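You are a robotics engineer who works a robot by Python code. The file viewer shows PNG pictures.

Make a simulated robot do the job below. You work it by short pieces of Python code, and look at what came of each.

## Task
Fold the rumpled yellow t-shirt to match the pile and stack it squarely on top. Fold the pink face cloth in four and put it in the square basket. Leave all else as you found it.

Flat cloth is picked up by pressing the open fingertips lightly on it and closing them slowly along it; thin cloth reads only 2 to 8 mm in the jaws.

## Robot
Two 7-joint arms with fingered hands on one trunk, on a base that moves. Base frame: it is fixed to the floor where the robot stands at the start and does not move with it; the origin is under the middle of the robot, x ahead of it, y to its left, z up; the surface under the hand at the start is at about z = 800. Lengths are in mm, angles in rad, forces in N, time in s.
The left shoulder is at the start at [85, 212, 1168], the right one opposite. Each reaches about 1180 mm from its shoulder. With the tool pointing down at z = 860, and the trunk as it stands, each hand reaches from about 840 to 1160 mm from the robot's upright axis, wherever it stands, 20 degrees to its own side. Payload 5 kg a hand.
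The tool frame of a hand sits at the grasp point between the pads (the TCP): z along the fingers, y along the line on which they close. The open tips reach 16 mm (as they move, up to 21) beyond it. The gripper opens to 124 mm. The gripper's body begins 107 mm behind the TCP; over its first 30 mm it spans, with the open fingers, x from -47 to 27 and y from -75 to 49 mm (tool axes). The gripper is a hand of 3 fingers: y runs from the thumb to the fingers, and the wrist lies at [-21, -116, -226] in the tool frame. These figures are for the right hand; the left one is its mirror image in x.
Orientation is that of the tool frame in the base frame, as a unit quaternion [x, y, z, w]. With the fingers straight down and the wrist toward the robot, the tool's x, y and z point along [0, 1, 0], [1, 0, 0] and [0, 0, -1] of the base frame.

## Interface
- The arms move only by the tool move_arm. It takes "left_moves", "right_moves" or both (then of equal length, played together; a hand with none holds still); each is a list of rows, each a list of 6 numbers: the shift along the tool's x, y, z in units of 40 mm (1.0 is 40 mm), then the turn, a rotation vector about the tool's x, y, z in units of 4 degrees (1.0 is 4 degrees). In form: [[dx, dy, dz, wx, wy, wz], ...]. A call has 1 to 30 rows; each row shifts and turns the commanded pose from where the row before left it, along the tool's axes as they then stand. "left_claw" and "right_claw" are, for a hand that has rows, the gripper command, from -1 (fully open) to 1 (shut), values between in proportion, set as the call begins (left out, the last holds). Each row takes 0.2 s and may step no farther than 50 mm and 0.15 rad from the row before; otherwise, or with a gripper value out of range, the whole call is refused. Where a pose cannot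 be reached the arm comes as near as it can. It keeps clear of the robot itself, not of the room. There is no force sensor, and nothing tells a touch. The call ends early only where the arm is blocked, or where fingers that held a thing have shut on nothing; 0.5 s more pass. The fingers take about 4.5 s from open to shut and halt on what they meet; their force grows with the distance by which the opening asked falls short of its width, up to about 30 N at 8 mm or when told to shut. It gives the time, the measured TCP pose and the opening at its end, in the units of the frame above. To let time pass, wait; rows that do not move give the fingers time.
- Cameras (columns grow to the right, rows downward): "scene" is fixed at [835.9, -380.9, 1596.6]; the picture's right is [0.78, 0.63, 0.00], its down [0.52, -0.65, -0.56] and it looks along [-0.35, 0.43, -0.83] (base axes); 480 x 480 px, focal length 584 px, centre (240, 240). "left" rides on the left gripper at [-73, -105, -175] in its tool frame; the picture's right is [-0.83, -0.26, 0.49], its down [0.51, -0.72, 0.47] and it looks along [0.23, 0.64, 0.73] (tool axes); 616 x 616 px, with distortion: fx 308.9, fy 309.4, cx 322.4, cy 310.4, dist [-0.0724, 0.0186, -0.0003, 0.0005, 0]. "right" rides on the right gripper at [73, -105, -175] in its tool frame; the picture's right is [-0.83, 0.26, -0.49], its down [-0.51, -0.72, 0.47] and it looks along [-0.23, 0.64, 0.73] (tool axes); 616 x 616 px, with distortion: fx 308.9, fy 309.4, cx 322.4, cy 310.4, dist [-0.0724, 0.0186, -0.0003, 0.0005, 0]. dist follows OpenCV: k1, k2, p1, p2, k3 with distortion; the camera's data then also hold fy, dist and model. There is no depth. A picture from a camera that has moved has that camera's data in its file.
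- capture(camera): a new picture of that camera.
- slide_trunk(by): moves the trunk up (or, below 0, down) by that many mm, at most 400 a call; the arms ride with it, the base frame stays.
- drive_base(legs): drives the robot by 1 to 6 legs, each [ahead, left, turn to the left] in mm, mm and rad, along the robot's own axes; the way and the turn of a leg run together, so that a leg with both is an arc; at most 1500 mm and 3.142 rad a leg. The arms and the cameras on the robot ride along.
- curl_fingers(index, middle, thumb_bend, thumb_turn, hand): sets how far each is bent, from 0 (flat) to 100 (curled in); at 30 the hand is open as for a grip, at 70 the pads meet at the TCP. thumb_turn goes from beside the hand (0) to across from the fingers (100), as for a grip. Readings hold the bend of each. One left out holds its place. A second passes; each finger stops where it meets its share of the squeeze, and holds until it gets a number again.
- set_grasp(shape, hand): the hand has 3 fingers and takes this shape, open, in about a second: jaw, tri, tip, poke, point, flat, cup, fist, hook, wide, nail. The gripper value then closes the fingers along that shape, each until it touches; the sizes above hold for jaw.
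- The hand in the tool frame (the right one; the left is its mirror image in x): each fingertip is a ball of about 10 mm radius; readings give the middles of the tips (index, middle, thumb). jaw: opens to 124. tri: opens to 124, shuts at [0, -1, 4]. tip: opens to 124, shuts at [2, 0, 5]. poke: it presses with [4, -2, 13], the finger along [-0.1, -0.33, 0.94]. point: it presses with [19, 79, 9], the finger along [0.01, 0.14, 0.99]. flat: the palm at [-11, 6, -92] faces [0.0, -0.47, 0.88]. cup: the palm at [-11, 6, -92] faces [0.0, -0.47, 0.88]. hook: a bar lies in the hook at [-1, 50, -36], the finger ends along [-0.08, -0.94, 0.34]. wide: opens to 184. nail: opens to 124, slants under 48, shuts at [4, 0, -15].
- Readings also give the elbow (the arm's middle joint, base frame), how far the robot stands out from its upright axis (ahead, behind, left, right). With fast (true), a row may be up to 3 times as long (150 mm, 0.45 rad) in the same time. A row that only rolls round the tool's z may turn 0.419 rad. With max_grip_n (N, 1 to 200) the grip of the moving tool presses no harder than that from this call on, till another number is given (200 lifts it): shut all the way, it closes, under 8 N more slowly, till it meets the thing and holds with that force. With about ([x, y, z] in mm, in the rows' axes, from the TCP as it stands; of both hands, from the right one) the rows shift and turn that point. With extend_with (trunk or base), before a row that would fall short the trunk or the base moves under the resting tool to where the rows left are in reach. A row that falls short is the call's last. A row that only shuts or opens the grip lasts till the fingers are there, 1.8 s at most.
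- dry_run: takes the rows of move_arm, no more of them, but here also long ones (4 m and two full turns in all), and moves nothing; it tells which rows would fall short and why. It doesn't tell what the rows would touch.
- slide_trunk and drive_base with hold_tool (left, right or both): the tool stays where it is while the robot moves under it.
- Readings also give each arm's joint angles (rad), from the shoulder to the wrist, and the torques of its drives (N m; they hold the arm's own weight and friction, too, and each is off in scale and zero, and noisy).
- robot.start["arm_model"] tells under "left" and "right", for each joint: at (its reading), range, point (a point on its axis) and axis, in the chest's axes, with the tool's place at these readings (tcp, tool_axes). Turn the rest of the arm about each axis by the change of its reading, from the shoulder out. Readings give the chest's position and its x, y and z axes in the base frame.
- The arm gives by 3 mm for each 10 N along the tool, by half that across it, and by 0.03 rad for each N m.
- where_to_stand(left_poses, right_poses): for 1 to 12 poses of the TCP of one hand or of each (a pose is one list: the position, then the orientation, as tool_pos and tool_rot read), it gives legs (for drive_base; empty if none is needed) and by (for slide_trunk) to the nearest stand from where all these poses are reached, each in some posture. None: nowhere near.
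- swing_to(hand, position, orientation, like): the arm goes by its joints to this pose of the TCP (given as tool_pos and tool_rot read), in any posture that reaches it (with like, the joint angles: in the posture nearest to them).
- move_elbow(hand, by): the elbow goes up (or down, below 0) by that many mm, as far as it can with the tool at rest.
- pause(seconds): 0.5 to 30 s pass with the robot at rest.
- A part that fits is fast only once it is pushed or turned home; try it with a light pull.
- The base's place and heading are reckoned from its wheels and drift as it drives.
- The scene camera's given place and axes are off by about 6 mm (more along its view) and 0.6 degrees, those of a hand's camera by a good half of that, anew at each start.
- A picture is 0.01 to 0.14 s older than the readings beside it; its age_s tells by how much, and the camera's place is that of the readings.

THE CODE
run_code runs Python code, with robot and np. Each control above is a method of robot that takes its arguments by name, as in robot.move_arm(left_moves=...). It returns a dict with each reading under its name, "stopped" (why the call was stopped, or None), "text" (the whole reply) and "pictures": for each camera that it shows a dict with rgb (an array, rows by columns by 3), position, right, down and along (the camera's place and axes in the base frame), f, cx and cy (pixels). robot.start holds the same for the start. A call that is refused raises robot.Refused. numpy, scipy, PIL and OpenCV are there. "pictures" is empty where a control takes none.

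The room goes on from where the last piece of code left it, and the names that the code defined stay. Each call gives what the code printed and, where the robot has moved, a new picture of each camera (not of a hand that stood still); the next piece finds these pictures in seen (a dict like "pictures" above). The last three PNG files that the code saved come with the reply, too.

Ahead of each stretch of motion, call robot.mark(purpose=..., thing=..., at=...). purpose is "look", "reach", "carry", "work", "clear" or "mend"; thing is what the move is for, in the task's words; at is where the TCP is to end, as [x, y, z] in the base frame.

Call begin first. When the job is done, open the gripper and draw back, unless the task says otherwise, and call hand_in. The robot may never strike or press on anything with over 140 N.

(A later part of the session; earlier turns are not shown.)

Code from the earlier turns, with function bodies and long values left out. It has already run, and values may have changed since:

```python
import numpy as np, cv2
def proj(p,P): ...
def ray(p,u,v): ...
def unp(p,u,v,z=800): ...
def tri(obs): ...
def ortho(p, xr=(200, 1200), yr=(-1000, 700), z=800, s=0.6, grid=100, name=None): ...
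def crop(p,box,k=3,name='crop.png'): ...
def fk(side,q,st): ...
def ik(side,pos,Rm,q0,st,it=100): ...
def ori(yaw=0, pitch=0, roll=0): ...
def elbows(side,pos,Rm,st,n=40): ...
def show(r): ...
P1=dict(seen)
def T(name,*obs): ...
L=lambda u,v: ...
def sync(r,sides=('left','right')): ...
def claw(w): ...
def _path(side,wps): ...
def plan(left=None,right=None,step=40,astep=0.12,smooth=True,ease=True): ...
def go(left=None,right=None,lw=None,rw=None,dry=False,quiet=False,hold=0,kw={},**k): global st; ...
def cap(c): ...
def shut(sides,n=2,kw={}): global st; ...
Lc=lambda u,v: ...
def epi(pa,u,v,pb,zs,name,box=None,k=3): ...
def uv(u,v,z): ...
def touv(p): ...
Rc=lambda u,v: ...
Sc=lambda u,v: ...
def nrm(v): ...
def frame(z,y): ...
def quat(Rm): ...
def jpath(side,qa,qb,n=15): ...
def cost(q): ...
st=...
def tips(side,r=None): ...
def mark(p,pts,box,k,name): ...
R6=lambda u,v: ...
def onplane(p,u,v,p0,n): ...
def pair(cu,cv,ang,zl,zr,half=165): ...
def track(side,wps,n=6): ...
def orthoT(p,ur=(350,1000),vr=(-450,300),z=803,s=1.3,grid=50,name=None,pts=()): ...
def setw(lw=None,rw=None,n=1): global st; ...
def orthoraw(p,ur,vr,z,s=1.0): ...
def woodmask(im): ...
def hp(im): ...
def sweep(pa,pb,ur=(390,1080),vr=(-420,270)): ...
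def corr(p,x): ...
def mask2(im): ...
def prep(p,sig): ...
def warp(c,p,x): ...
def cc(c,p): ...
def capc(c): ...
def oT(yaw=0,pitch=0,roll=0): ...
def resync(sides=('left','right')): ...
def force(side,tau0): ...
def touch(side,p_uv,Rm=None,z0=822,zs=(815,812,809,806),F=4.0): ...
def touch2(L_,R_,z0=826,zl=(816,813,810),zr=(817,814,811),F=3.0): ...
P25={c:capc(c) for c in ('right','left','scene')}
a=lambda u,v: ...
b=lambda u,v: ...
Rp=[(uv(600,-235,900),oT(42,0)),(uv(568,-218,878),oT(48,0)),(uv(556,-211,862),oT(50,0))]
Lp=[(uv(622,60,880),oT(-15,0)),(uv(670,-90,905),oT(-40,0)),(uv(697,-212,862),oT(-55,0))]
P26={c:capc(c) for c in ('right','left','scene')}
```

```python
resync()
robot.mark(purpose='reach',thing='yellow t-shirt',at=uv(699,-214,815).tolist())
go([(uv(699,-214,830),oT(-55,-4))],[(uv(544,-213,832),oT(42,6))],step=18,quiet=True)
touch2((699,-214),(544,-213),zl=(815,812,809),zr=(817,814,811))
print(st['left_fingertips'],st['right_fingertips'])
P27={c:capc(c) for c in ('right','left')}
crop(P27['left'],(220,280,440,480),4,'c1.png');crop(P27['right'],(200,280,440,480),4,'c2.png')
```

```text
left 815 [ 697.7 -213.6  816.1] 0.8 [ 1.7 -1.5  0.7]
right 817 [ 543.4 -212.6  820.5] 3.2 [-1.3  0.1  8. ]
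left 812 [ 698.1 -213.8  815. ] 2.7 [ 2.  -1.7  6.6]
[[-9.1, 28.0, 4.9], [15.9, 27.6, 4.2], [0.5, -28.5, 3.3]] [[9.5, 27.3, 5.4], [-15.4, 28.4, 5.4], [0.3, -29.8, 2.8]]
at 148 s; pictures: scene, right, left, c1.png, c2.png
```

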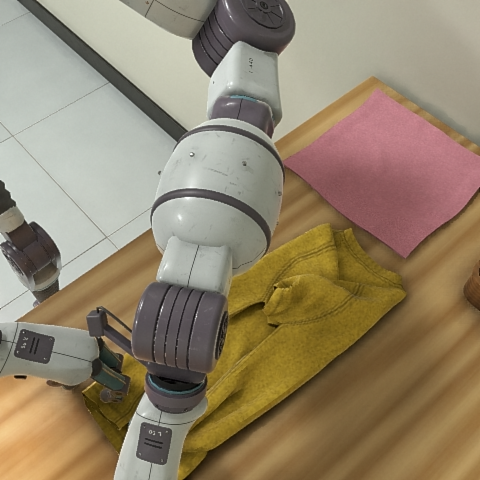

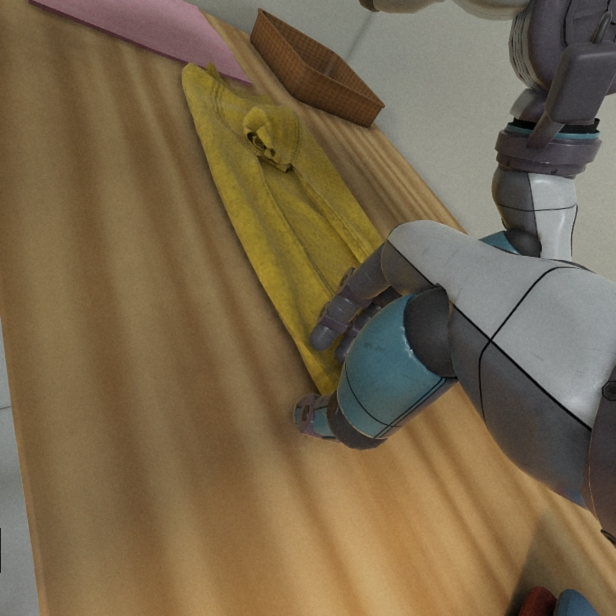

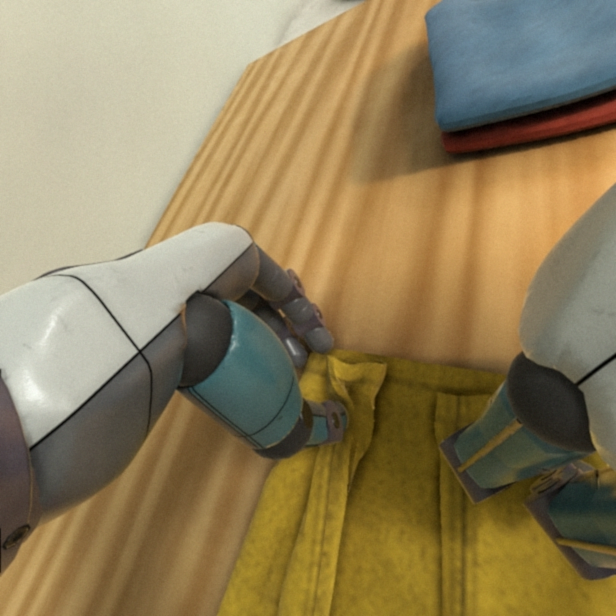

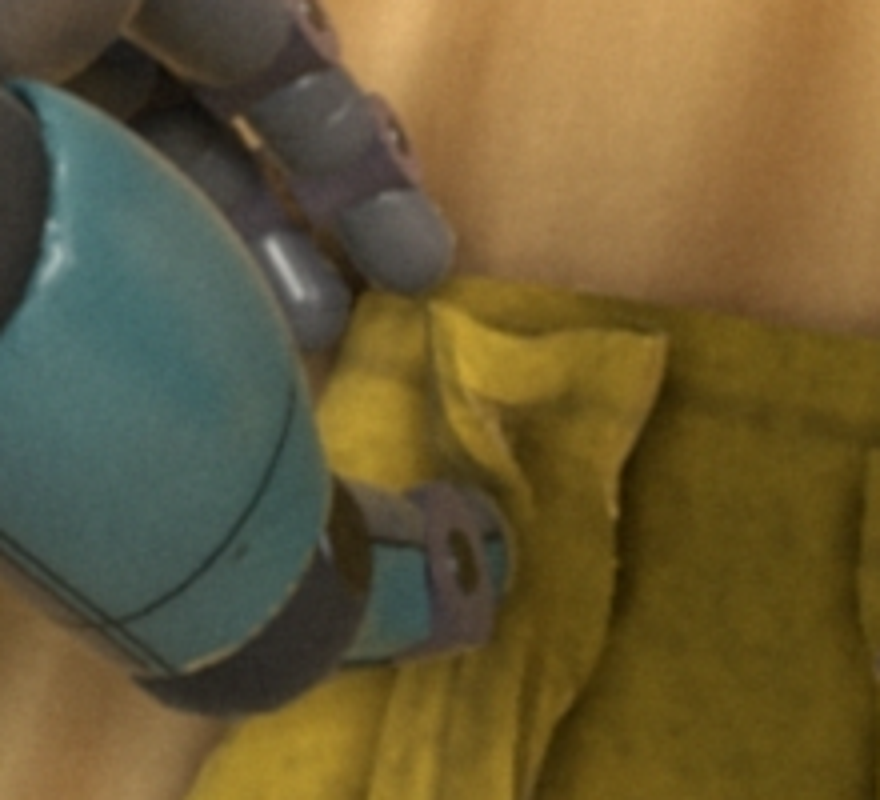

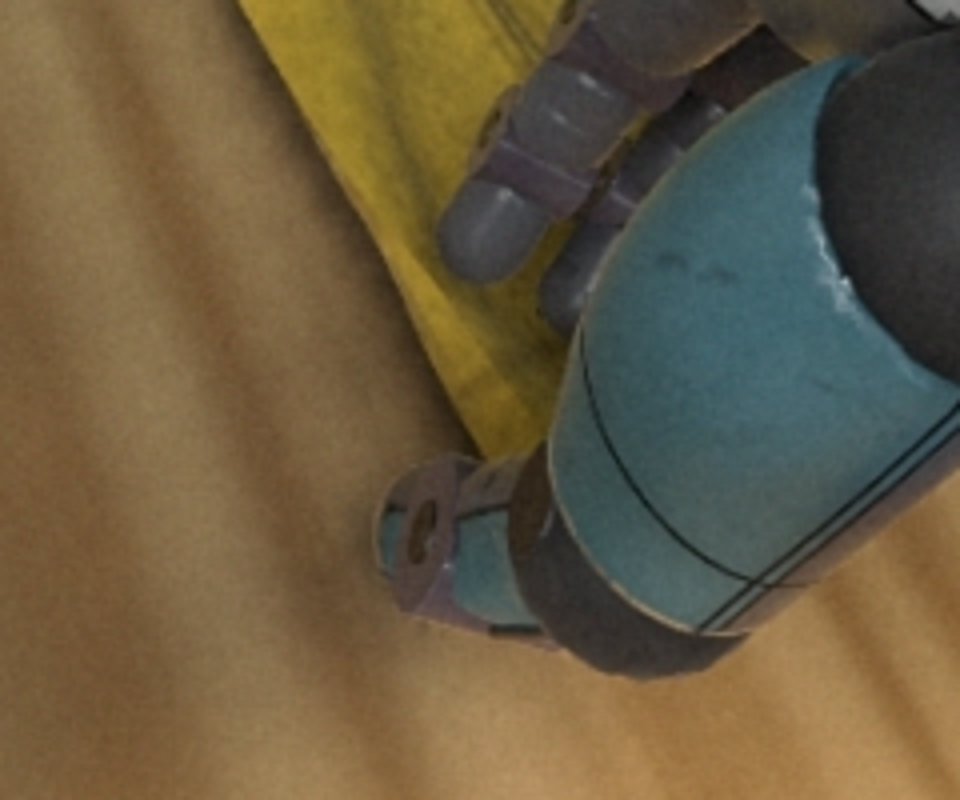

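```python
robot.mark(purpose='reach',thing='yellow t-shirt',at=uv(699,-214,812).tolist())
shut(['left','right'],2)
print(touv(st['left_tool_pos']),touv(st['right_tool_pos']))
robot.mark(purpose='carry',thing='yellow t-shirt',at=uv(693,-232,875).tolist())
go([(uv(693,-230,872),oT(-56,-4))],[(uv(540,-228,876),oT(42,6))],step=16,quiet=True)
print(st['left_fingertips'],st['right_fingertips'])
P28={c:capc(c) for c in ('right','left','scene')}
crop(P28['left'],(220,280,520,580),3,'c1.png');crop(P28['right'],(160,220,440,480),3,'c2.png')
```

```text
stopped None [('left', 5.0, [[-6.7, 14.3, 4.5], [15.5, 6.2, 2.9], [0.6, -3.8, 1.1]]), ('right', 0.0, [[9.7, 3.2, 4.9], [-14.5, -1.0, 3.0], [-1.2, -4.6, 3.3]])] 150.9
[ 697.86 -214.66  815.5 ] [ 543.8  -212.41  818.3 ]
[[-11.9, 12.0, 5.1], [15.2, 6.3, 2.6], [-2.0, -4.6, 1.3]] [[8.2, 2.9, 5.6], [-15.0, 6.4, 4.9], [-2.3, -9.8, 4.0]]
at 152 s; pictures: scene, right, left, c1.png, c2.png
```

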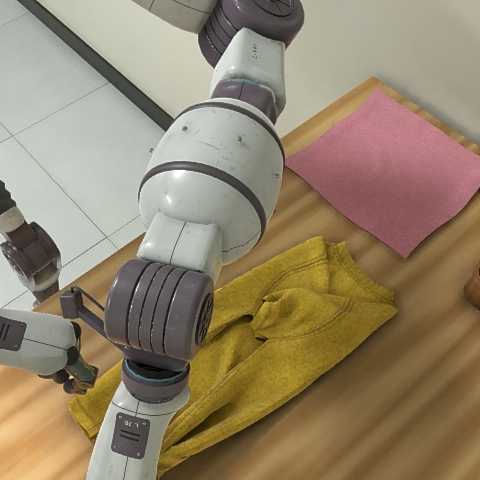

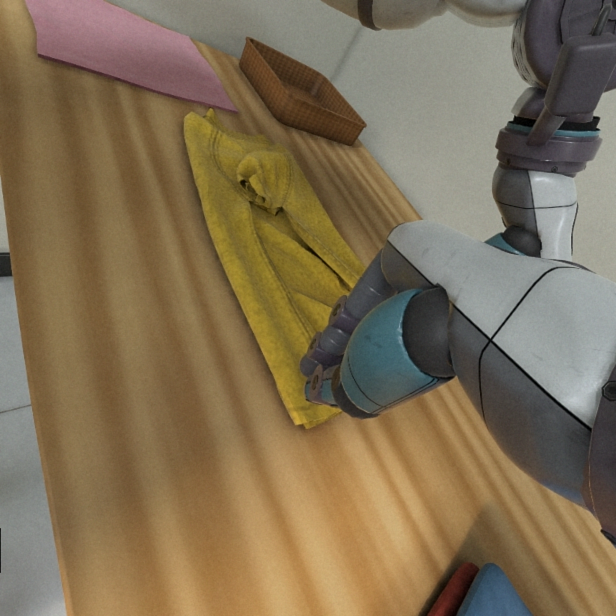

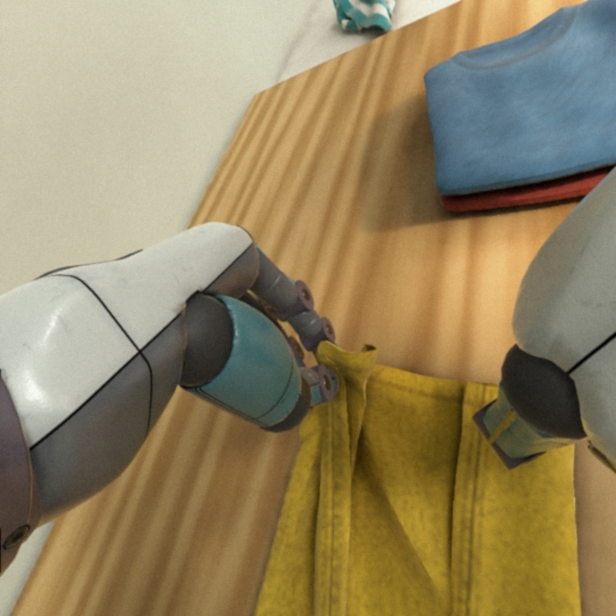

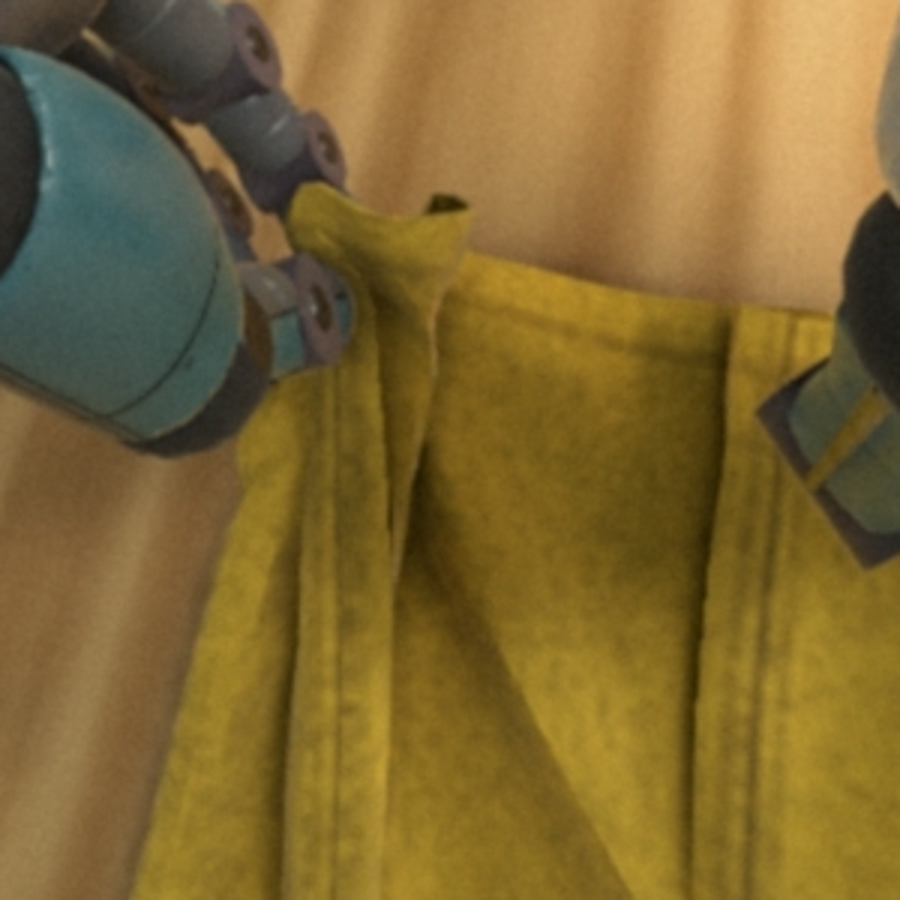

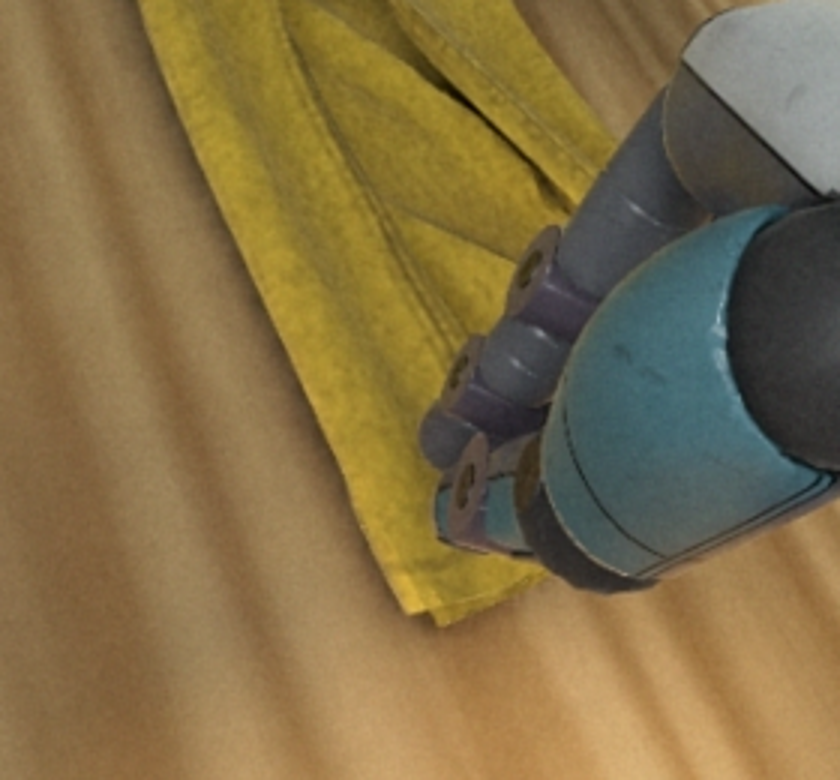

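```python
orthoT(P28['right'],(480,760),(-320,-40),810,3.2,20,'c1.png',[touv(t) for t in [*tips('right'),*tips('left')]]);orthoT(P28['left'],(480,760),(-320,-40),810,3.2,20,'c2.png');orthoT(P28['scene'],(480,760),(-320,-40),810,3.2,20,'c3.png')
X,e=tri([(P28['right'],296,424),(P28['scene'],69,405)]);print(touv(X),e)
```

```text
[ 539.39 -248.89  800.72] [3.4, 3.4]
at 152 s; pictures: c1.png, c2.png, c3.png
```

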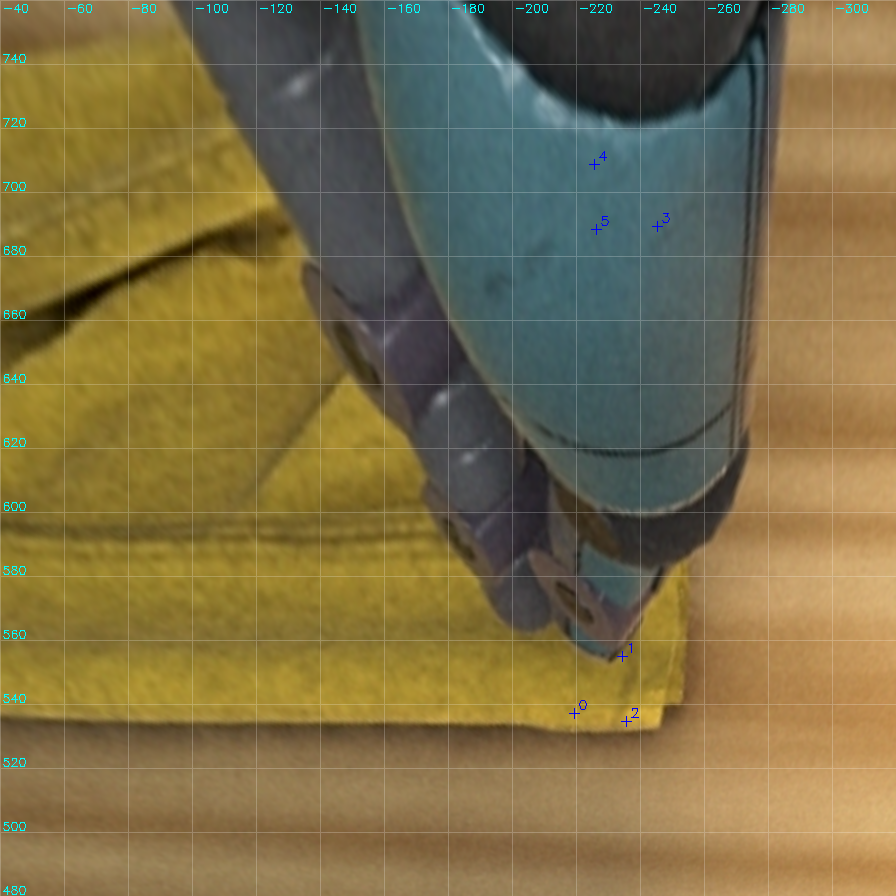

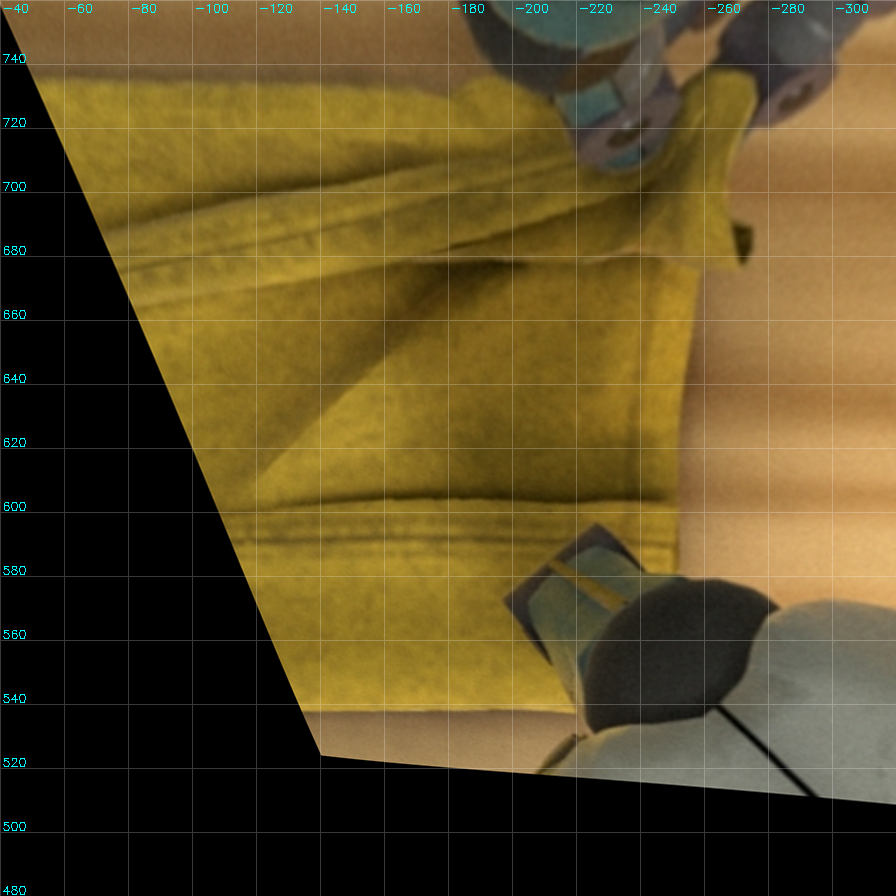

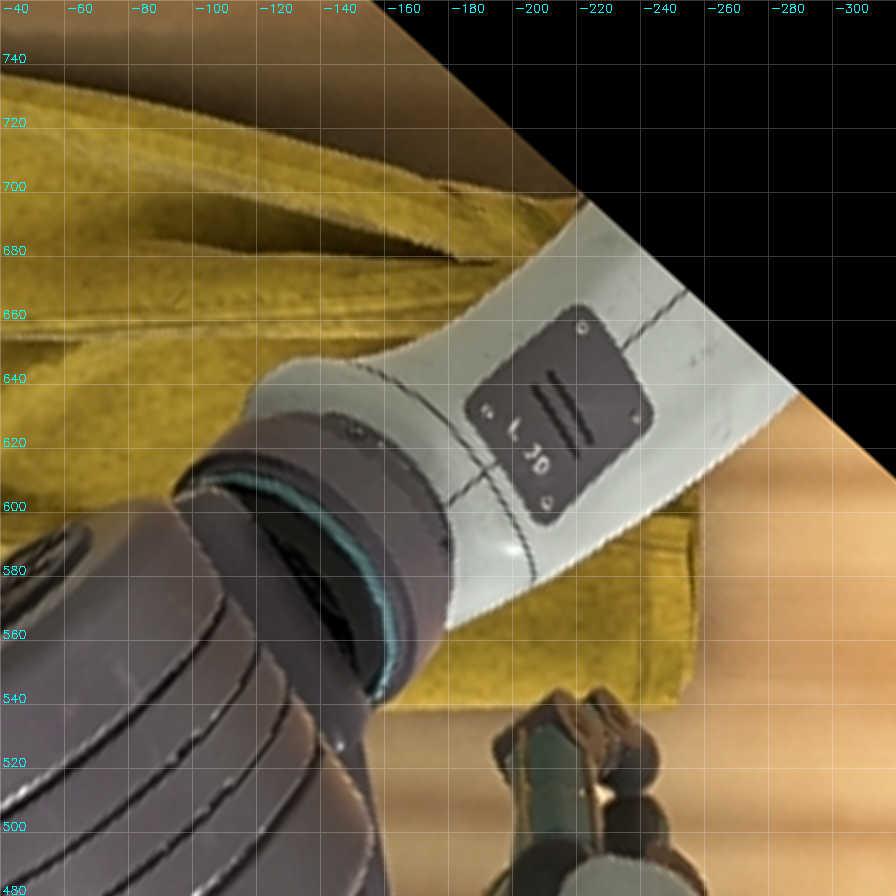

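```python
resync(['right'])
robot.mark(purpose='mend',thing='yellow t-shirt',at=uv(551,-221,817).tolist())
go(right=[(uv(548,-223,858),oT(25,2))],rw=40,step=14,astep=0.07,hold=2,quiet=True)
go(right=[(uv(551,-221,832),oT(20,1))],step=16,quiet=True)
touch2(None,(551,-221),zl=(0,0,0),zr=(817,814,811))
print(st['right_fingertips'])
crop(cap('right'),(200,280,440,480),4,'c2.png')
shut(['right'],2);print(touv(st['right_tool_pos']))
crop(cap('right'),(200,280,440,480),4,'c3.png')
```

```text
right 817 [ 551.4 -220.4  819.5] 2.9 [2.6 0.5 4.5]
[[7.9, 28.2, 4.7], [-14.7, 28.5, 3.7], [0.2, -31.2, 3.0]]
stopped None [('right', 0.0, [[9.4, 0.5, 3.7], [-18.0, 3.0, 4.6], [0.1, -9.7, 3.8]])] 158.5
[ 551.  -220.4  819.7]
at 159 s; pictures: scene, right, c2.png, c3.png
```

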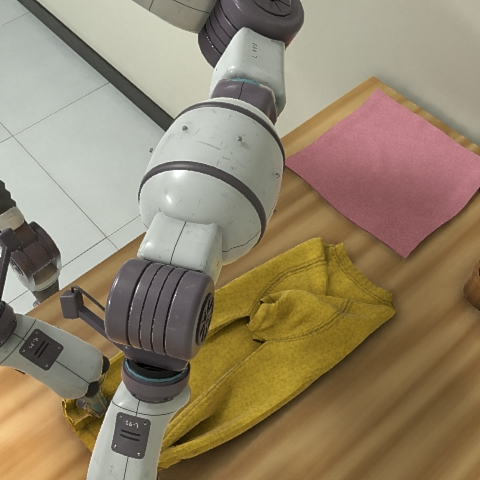

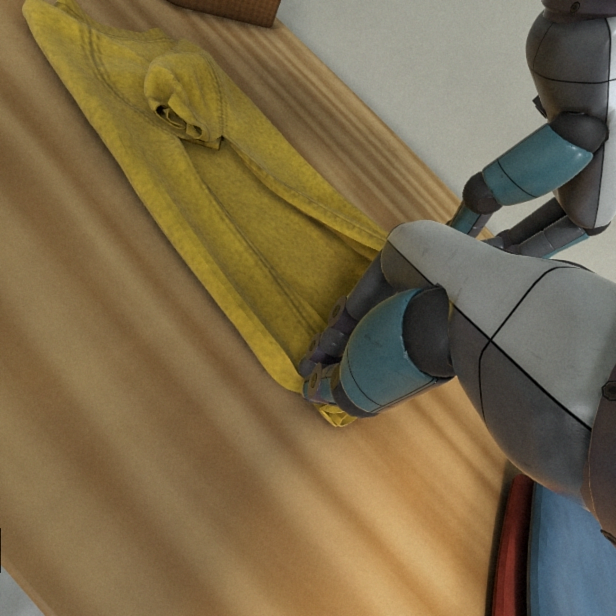

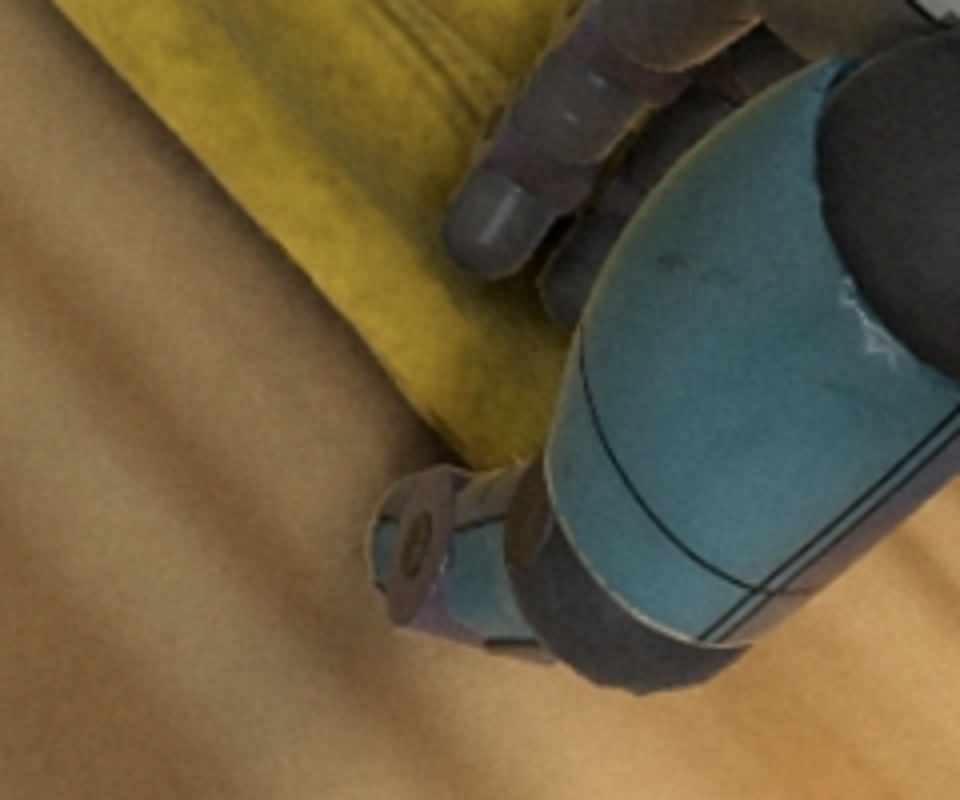

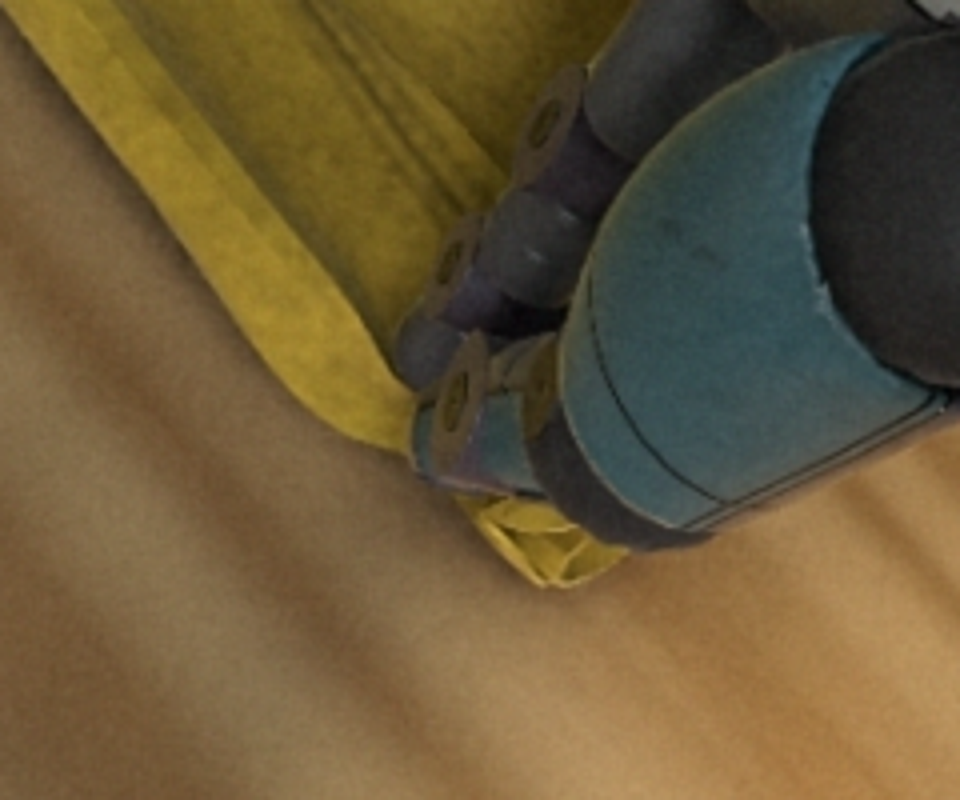

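```python
robot.mark(purpose='carry',thing='yellow t-shirt',at=uv(600,-300,925).tolist())
go([(uv(693,-232,880),oT(-56,-4)),(uv(660,-300,925),oT(-60,0))],[(uv(544,-232,876),oT(22,1)),(uv(511,-312,927),oT(25,0))],step=20,quiet=True)
P29={c:capc(c) for c in ('right','left','scene')}
orthoT(cc('right',P1['right']),(420,720),(-700,-380),830,3,20,'c1.png');orthoT(P29['left'],(420,720),(-700,-380),830,3,20,'c2.png');orthoT(P29['scene'],z=808,name='c3.png')
```

```text
at 161 s; pictures: scene, right, left, c1.png, c2.png, c3.png
```

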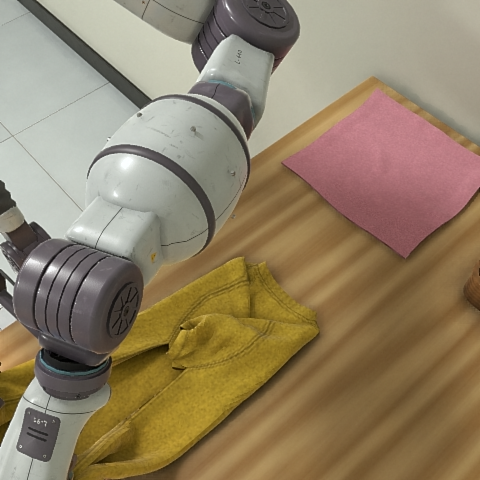

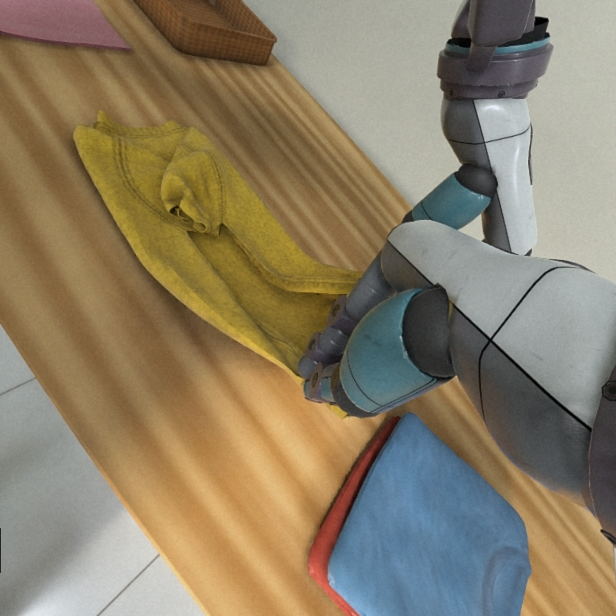

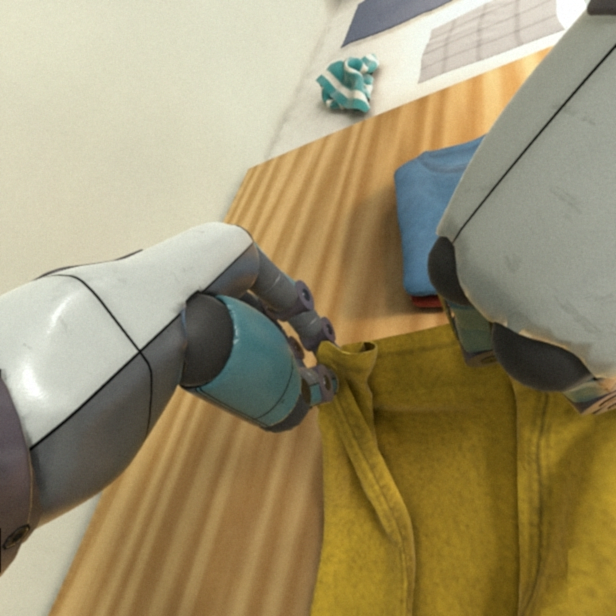

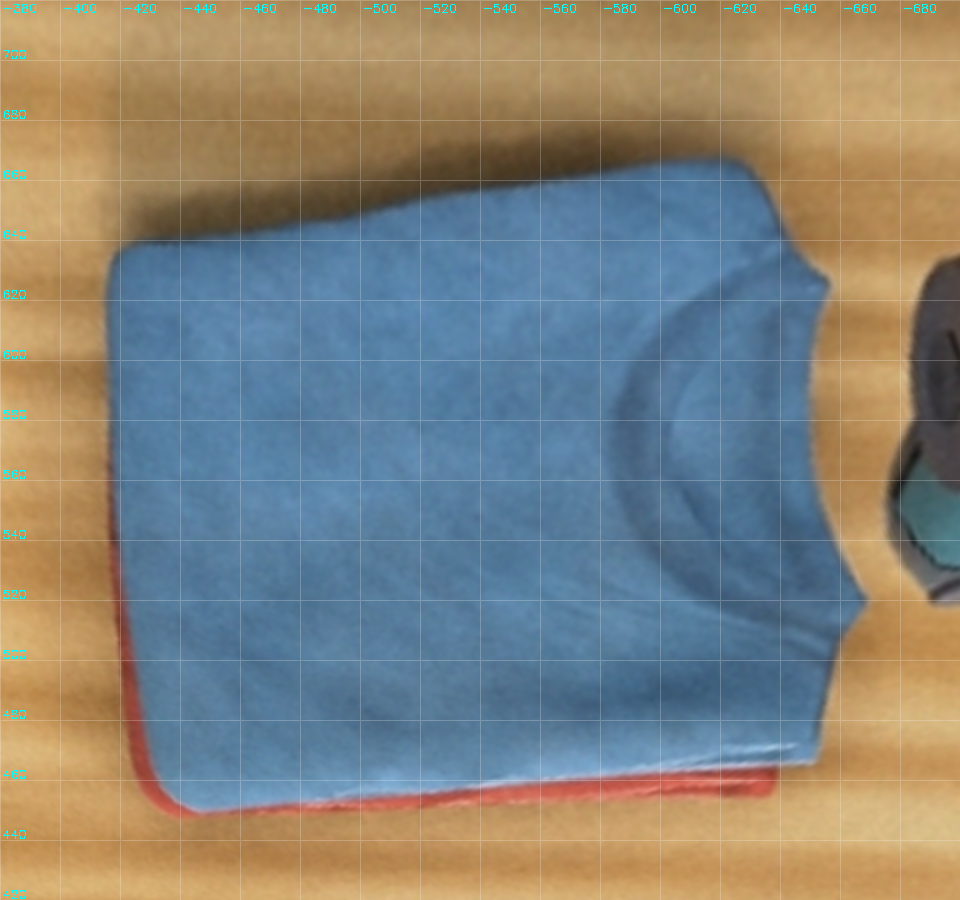

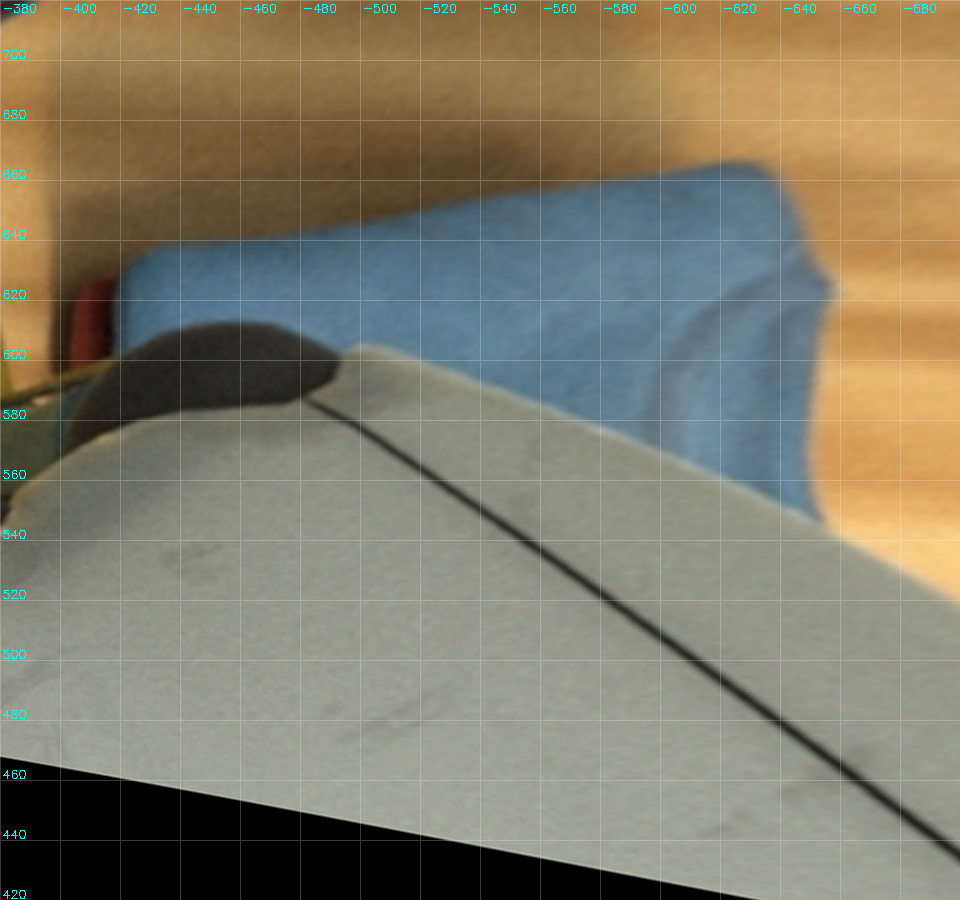

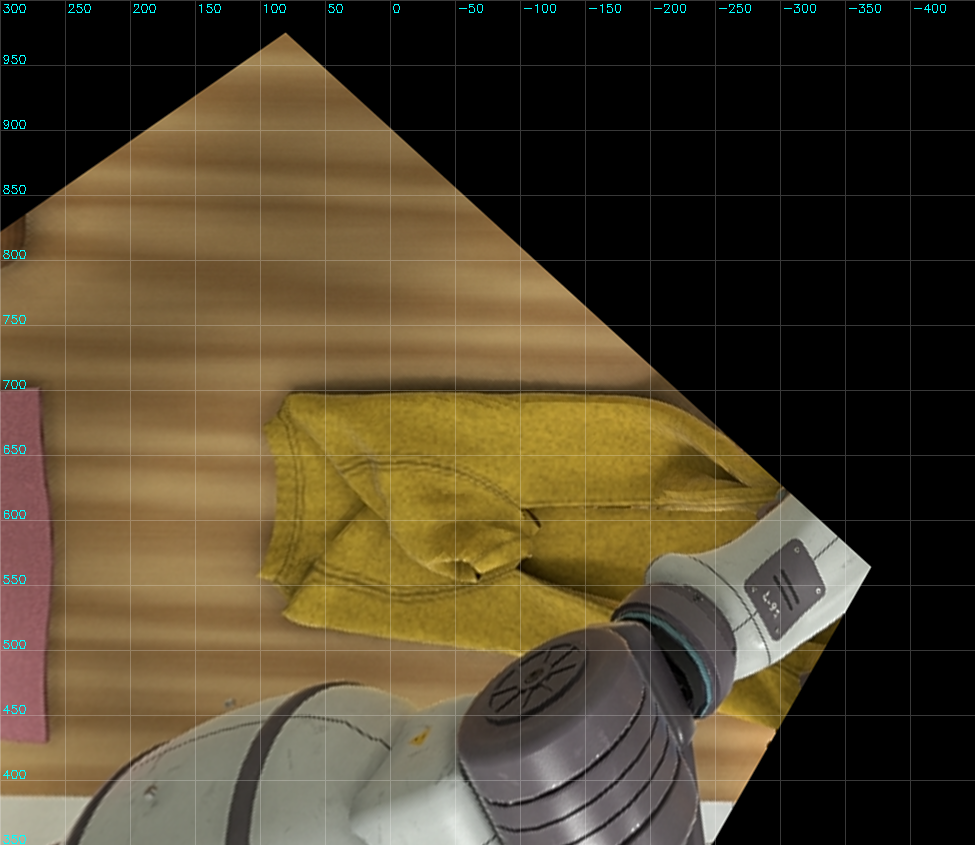

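```python
PA=np.array([0.103,-0.995]);PB=np.array([0.995,0.103])
def two(c,z,half=75,zr=2): c=np.array(c,float);return uv(*(c+half*PB),z),uv(*(c-half*PB),z+zr)
W=[two((520,-385),1000),two((528,-475),1040),two((550,-548),965),two((564,-612),872)]
Lp=[(w[0],oT(-60,0)) for w in W];Rp=[(w[1],oT(y,0)) for w,y in zip(W,(38,38,34,30))]
go(Lp,Rp,dry=True);track('left',Lp);track('right',Rp)
```

```text
13 rows: right hand would fall short: row 4 (row 4: joint 4 at its end (1 is at the shoulder); short by 22.0 mm and 0.035 rad; another posture of the arm reaches the last pose; with extend_with the robot looks for a place from which the rows are in reach)
left fingertips at the last pose, as now bent (base frame): [[532.0, -710.0, 867.0], [555.0, -695.0, 869.0], [535.0, -690.0, 871.0]]
right fingertips at the last pose, as now bent (base frame): [[386.0, -678.0, 870.0], [396.0, -702.0, 869.0], [380.0, -691.0, 870.0]]
left 0 [ 1.46  0.39 -1.2   1.91  1.   -1.25  0.33] elbow [ 441.  146. 1109.] wrist [ 555. -266. 1225.]
left 1 [ 1.54  0.2  -1.21  1.76  0.99 -1.3   0.38] elbow [ 474.   57. 1133.] wrist [ 563. -356. 1266.]
left 2 [ 1.49  0.06 -1.28  1.55  0.9  -1.18  0.34] elbow [ 467.  -11. 1107.] wrist [ 585. -429. 1190.]
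left 3 [ 1.42 -0.08 -1.34  1.29  0.84 -1.03  0.28] elbow [ 446.  -78. 1077.] wrist [ 599. -493. 1098.]
right no ik 0 1.0
at 164 s; pictures: scene
```

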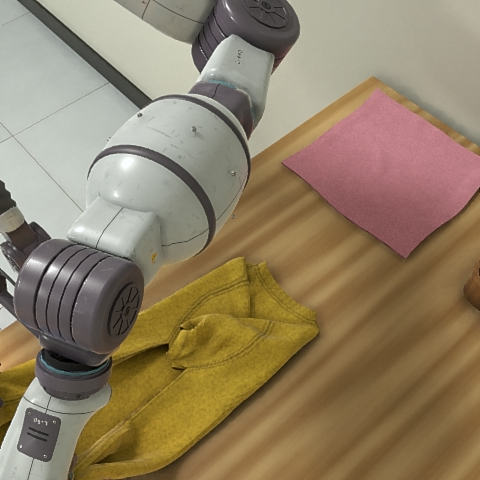

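```python
Rp=[(w[1],oT(y,p)) for w,(y,p) in zip(W,((58,-6),(62,-6),(55,-3),(45,0)))]
go(Lp,Rp,dry=True);track('right',Rp)
```

```text
14 rows: every row is in reach
left fingertips at the last pose, as now bent (base frame): [[532.0, -710.0, 867.0], [555.0, -695.0, 869.0], [535.0, -690.0, 871.0]]
right fingertips at the last pose, as now bent (base frame): [[384.0, -679.0, 870.0], [400.0, -700.0, 869.0], [382.0, -693.0, 870.0]]
right 0 [ 1.87  1.25 -1.68  2.41  1.33 -0.94  0.19] elbow [ 210. -871. 1288.] wrist [ 415. -482. 1238.]
right 1 [ 1.93  1.44 -1.64  2.34  1.64 -0.99 -0.22] elbow [ 128. -897. 1301.] wrist [ 429. -574. 1278.]
right 2 [ 1.83  1.53 -1.72  2.22  1.61 -0.8  -0.36] elbow [  81. -905. 1292.] wrist [ 433. -653. 1198.]
right 3 [ 1.71  1.55 -1.83  2.08  1.57 -0.54 -0.38] elbow [  67. -906. 1285.] wrist [ 423. -717. 1099.]
at 167 s; pictures: scene
```

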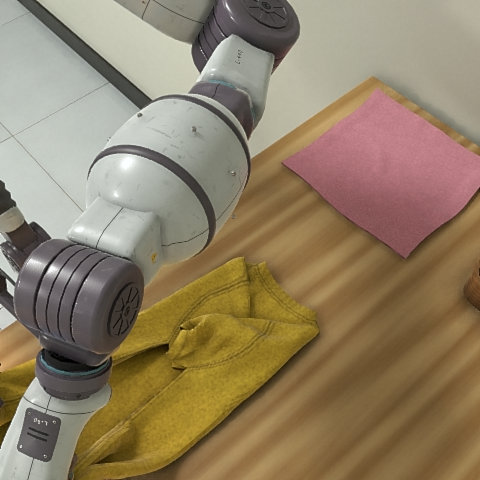

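```python
robot.mark(purpose='carry',thing='yellow t-shirt',at=uv(564,-612,872).tolist())
go(Lp,Rp,step=22,astep=0.1)
P30={c:capc(c) for c in ('right','left','scene')}
orthoT(P30['right'],(400,740),(-700,-150),835,1.8,20,'c1.png');orthoT(P30['left'],(400,740),(-700,-150),835,1.8,20,'c2.png');orthoT(P30['scene'],z=808,name='c3.png')
```

```text
left err [0.1 0.8 0.4] [-0.1 -0.2  0.2]
right err [0.3 0.1 0.3] [ 0.   0.3 -0.1]
left pos [538.8, -694.1, 872.4] z [ 0. -0. -1.] y [ 0.37 -0.93  0.  ] w 4.0 elb [443.1, -140.9, 1103.0] q [ 1.49 -0.06 -1.44  1.3   0.89 -0.98  0.34]
right pos [389.1, -687.2, 874.3] z [-0.  0. -1.] y [ 0.81  0.59 -0.  ] w 0.0 elb [-70.9, -904.9, 1284.0] q [ 1.61  1.55 -1.72  2.08  1.57 -0.54 -0.38]
stopped None clock 171.9 chest [-23.3, -215.1, 1310.5] base [-58.9, -209.9, -0.151]
at 172 s; pictures: scene, right, left, c1.png, c2.png, c3.png
```

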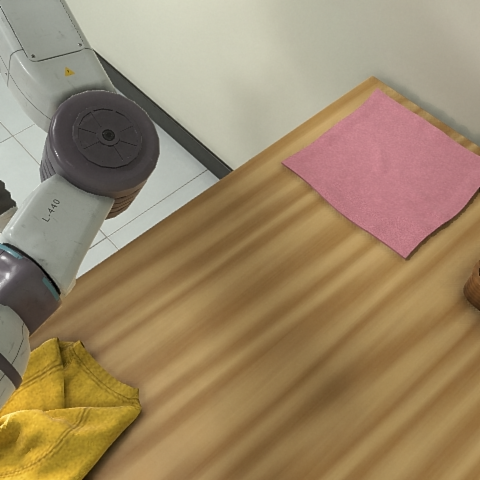

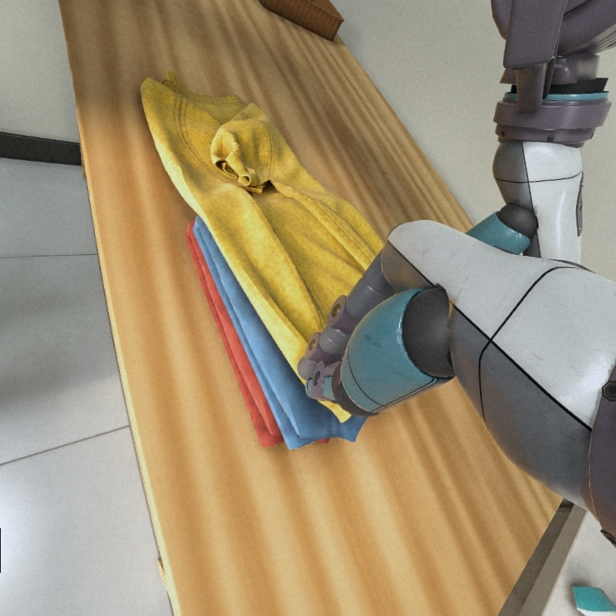

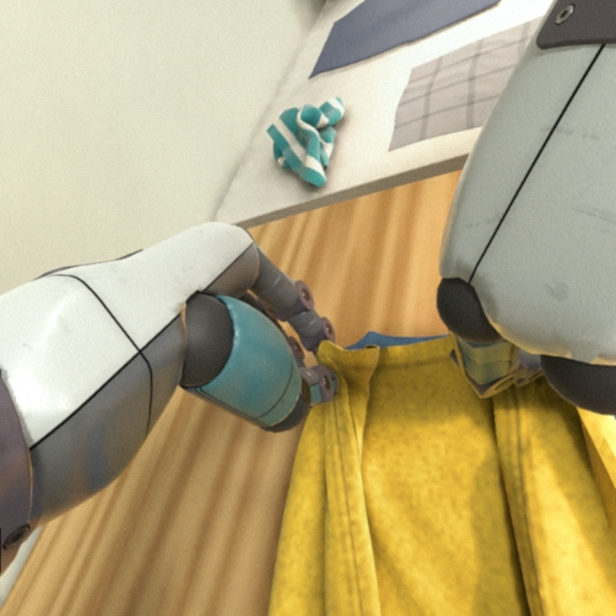

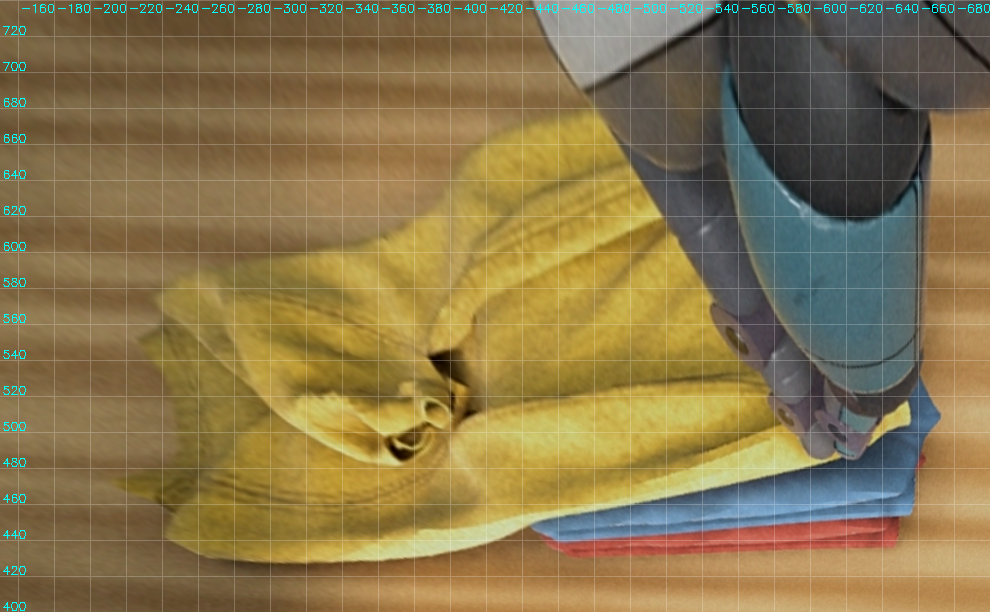

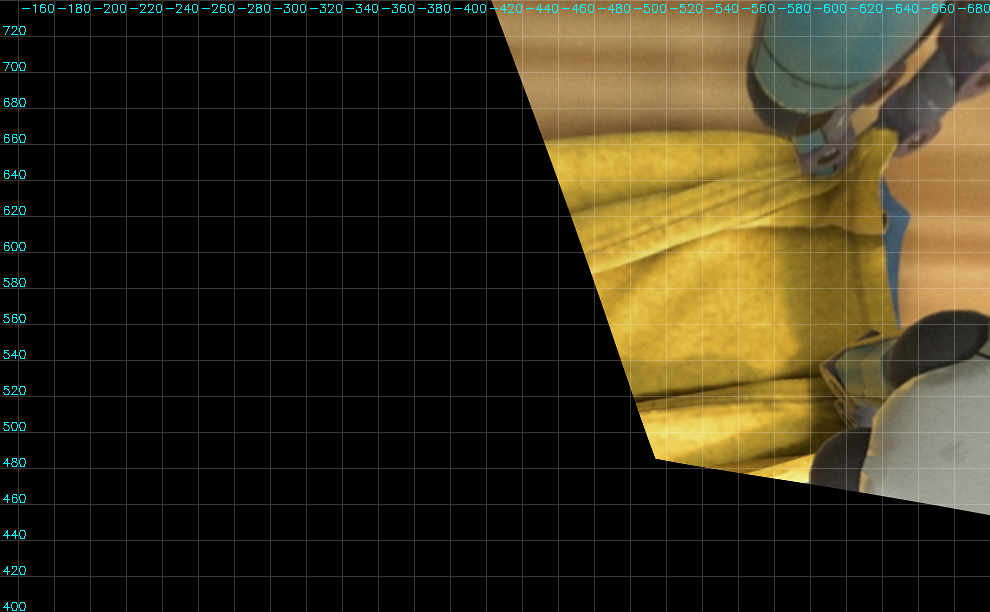

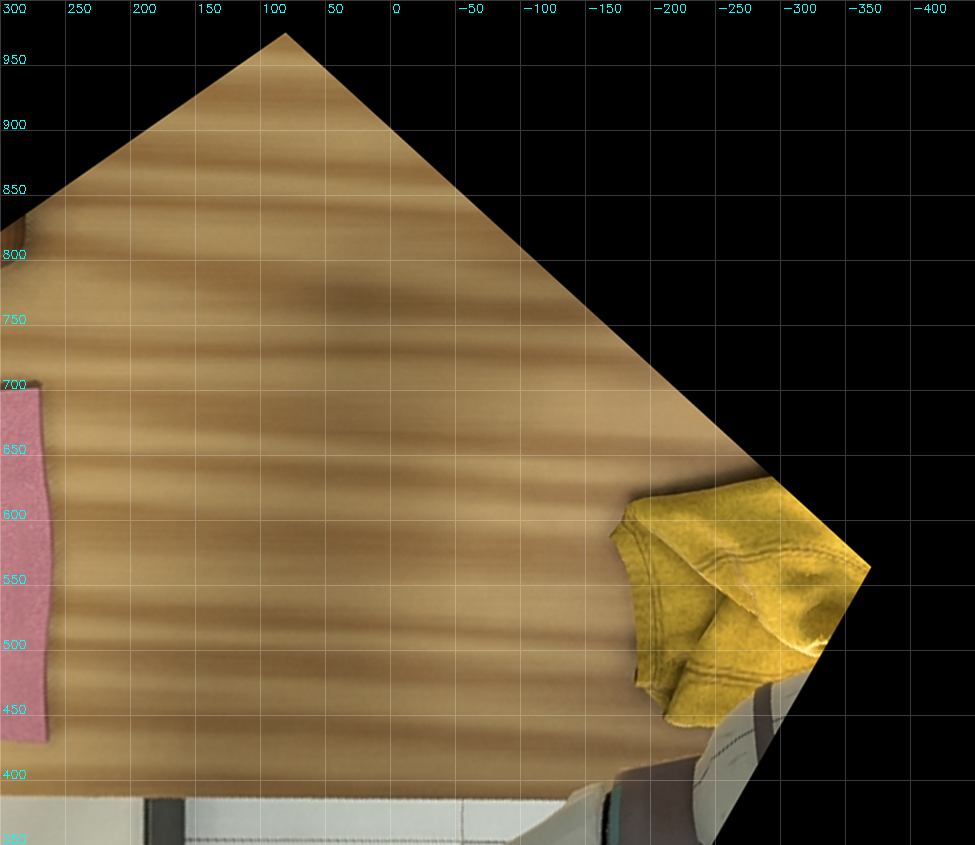

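```python
w=two((561,-615),852,77,3)
robot.mark(purpose='carry',thing='yellow t-shirt',at=w[1].tolist())
go([w[0]],[w[1]],step=12,quiet=True)
robot.mark(purpose='clear',thing='yellow t-shirt',at=uv(485,-622,915).tolist())
setw(28,28);resync()
go([uv(638,-607,915)],[uv(484,-623,918)],step=28,quiet=True)
P31={c:capc(c) for c in ('right','left','scene')}
orthoT(P31['right'],(400,740),(-700,-150),838,1.8,50,'c1.png');orthoT(P31['left'],(400,740),(-700,-150),838,1.8,50,'c2.png');orthoT(P31['scene'],(400,740),(-400,-100),808,2.5,20,'c3.png')
```

```text
at 175 s; pictures: scene, right, left, c1.png, c2.png, c3.png
```

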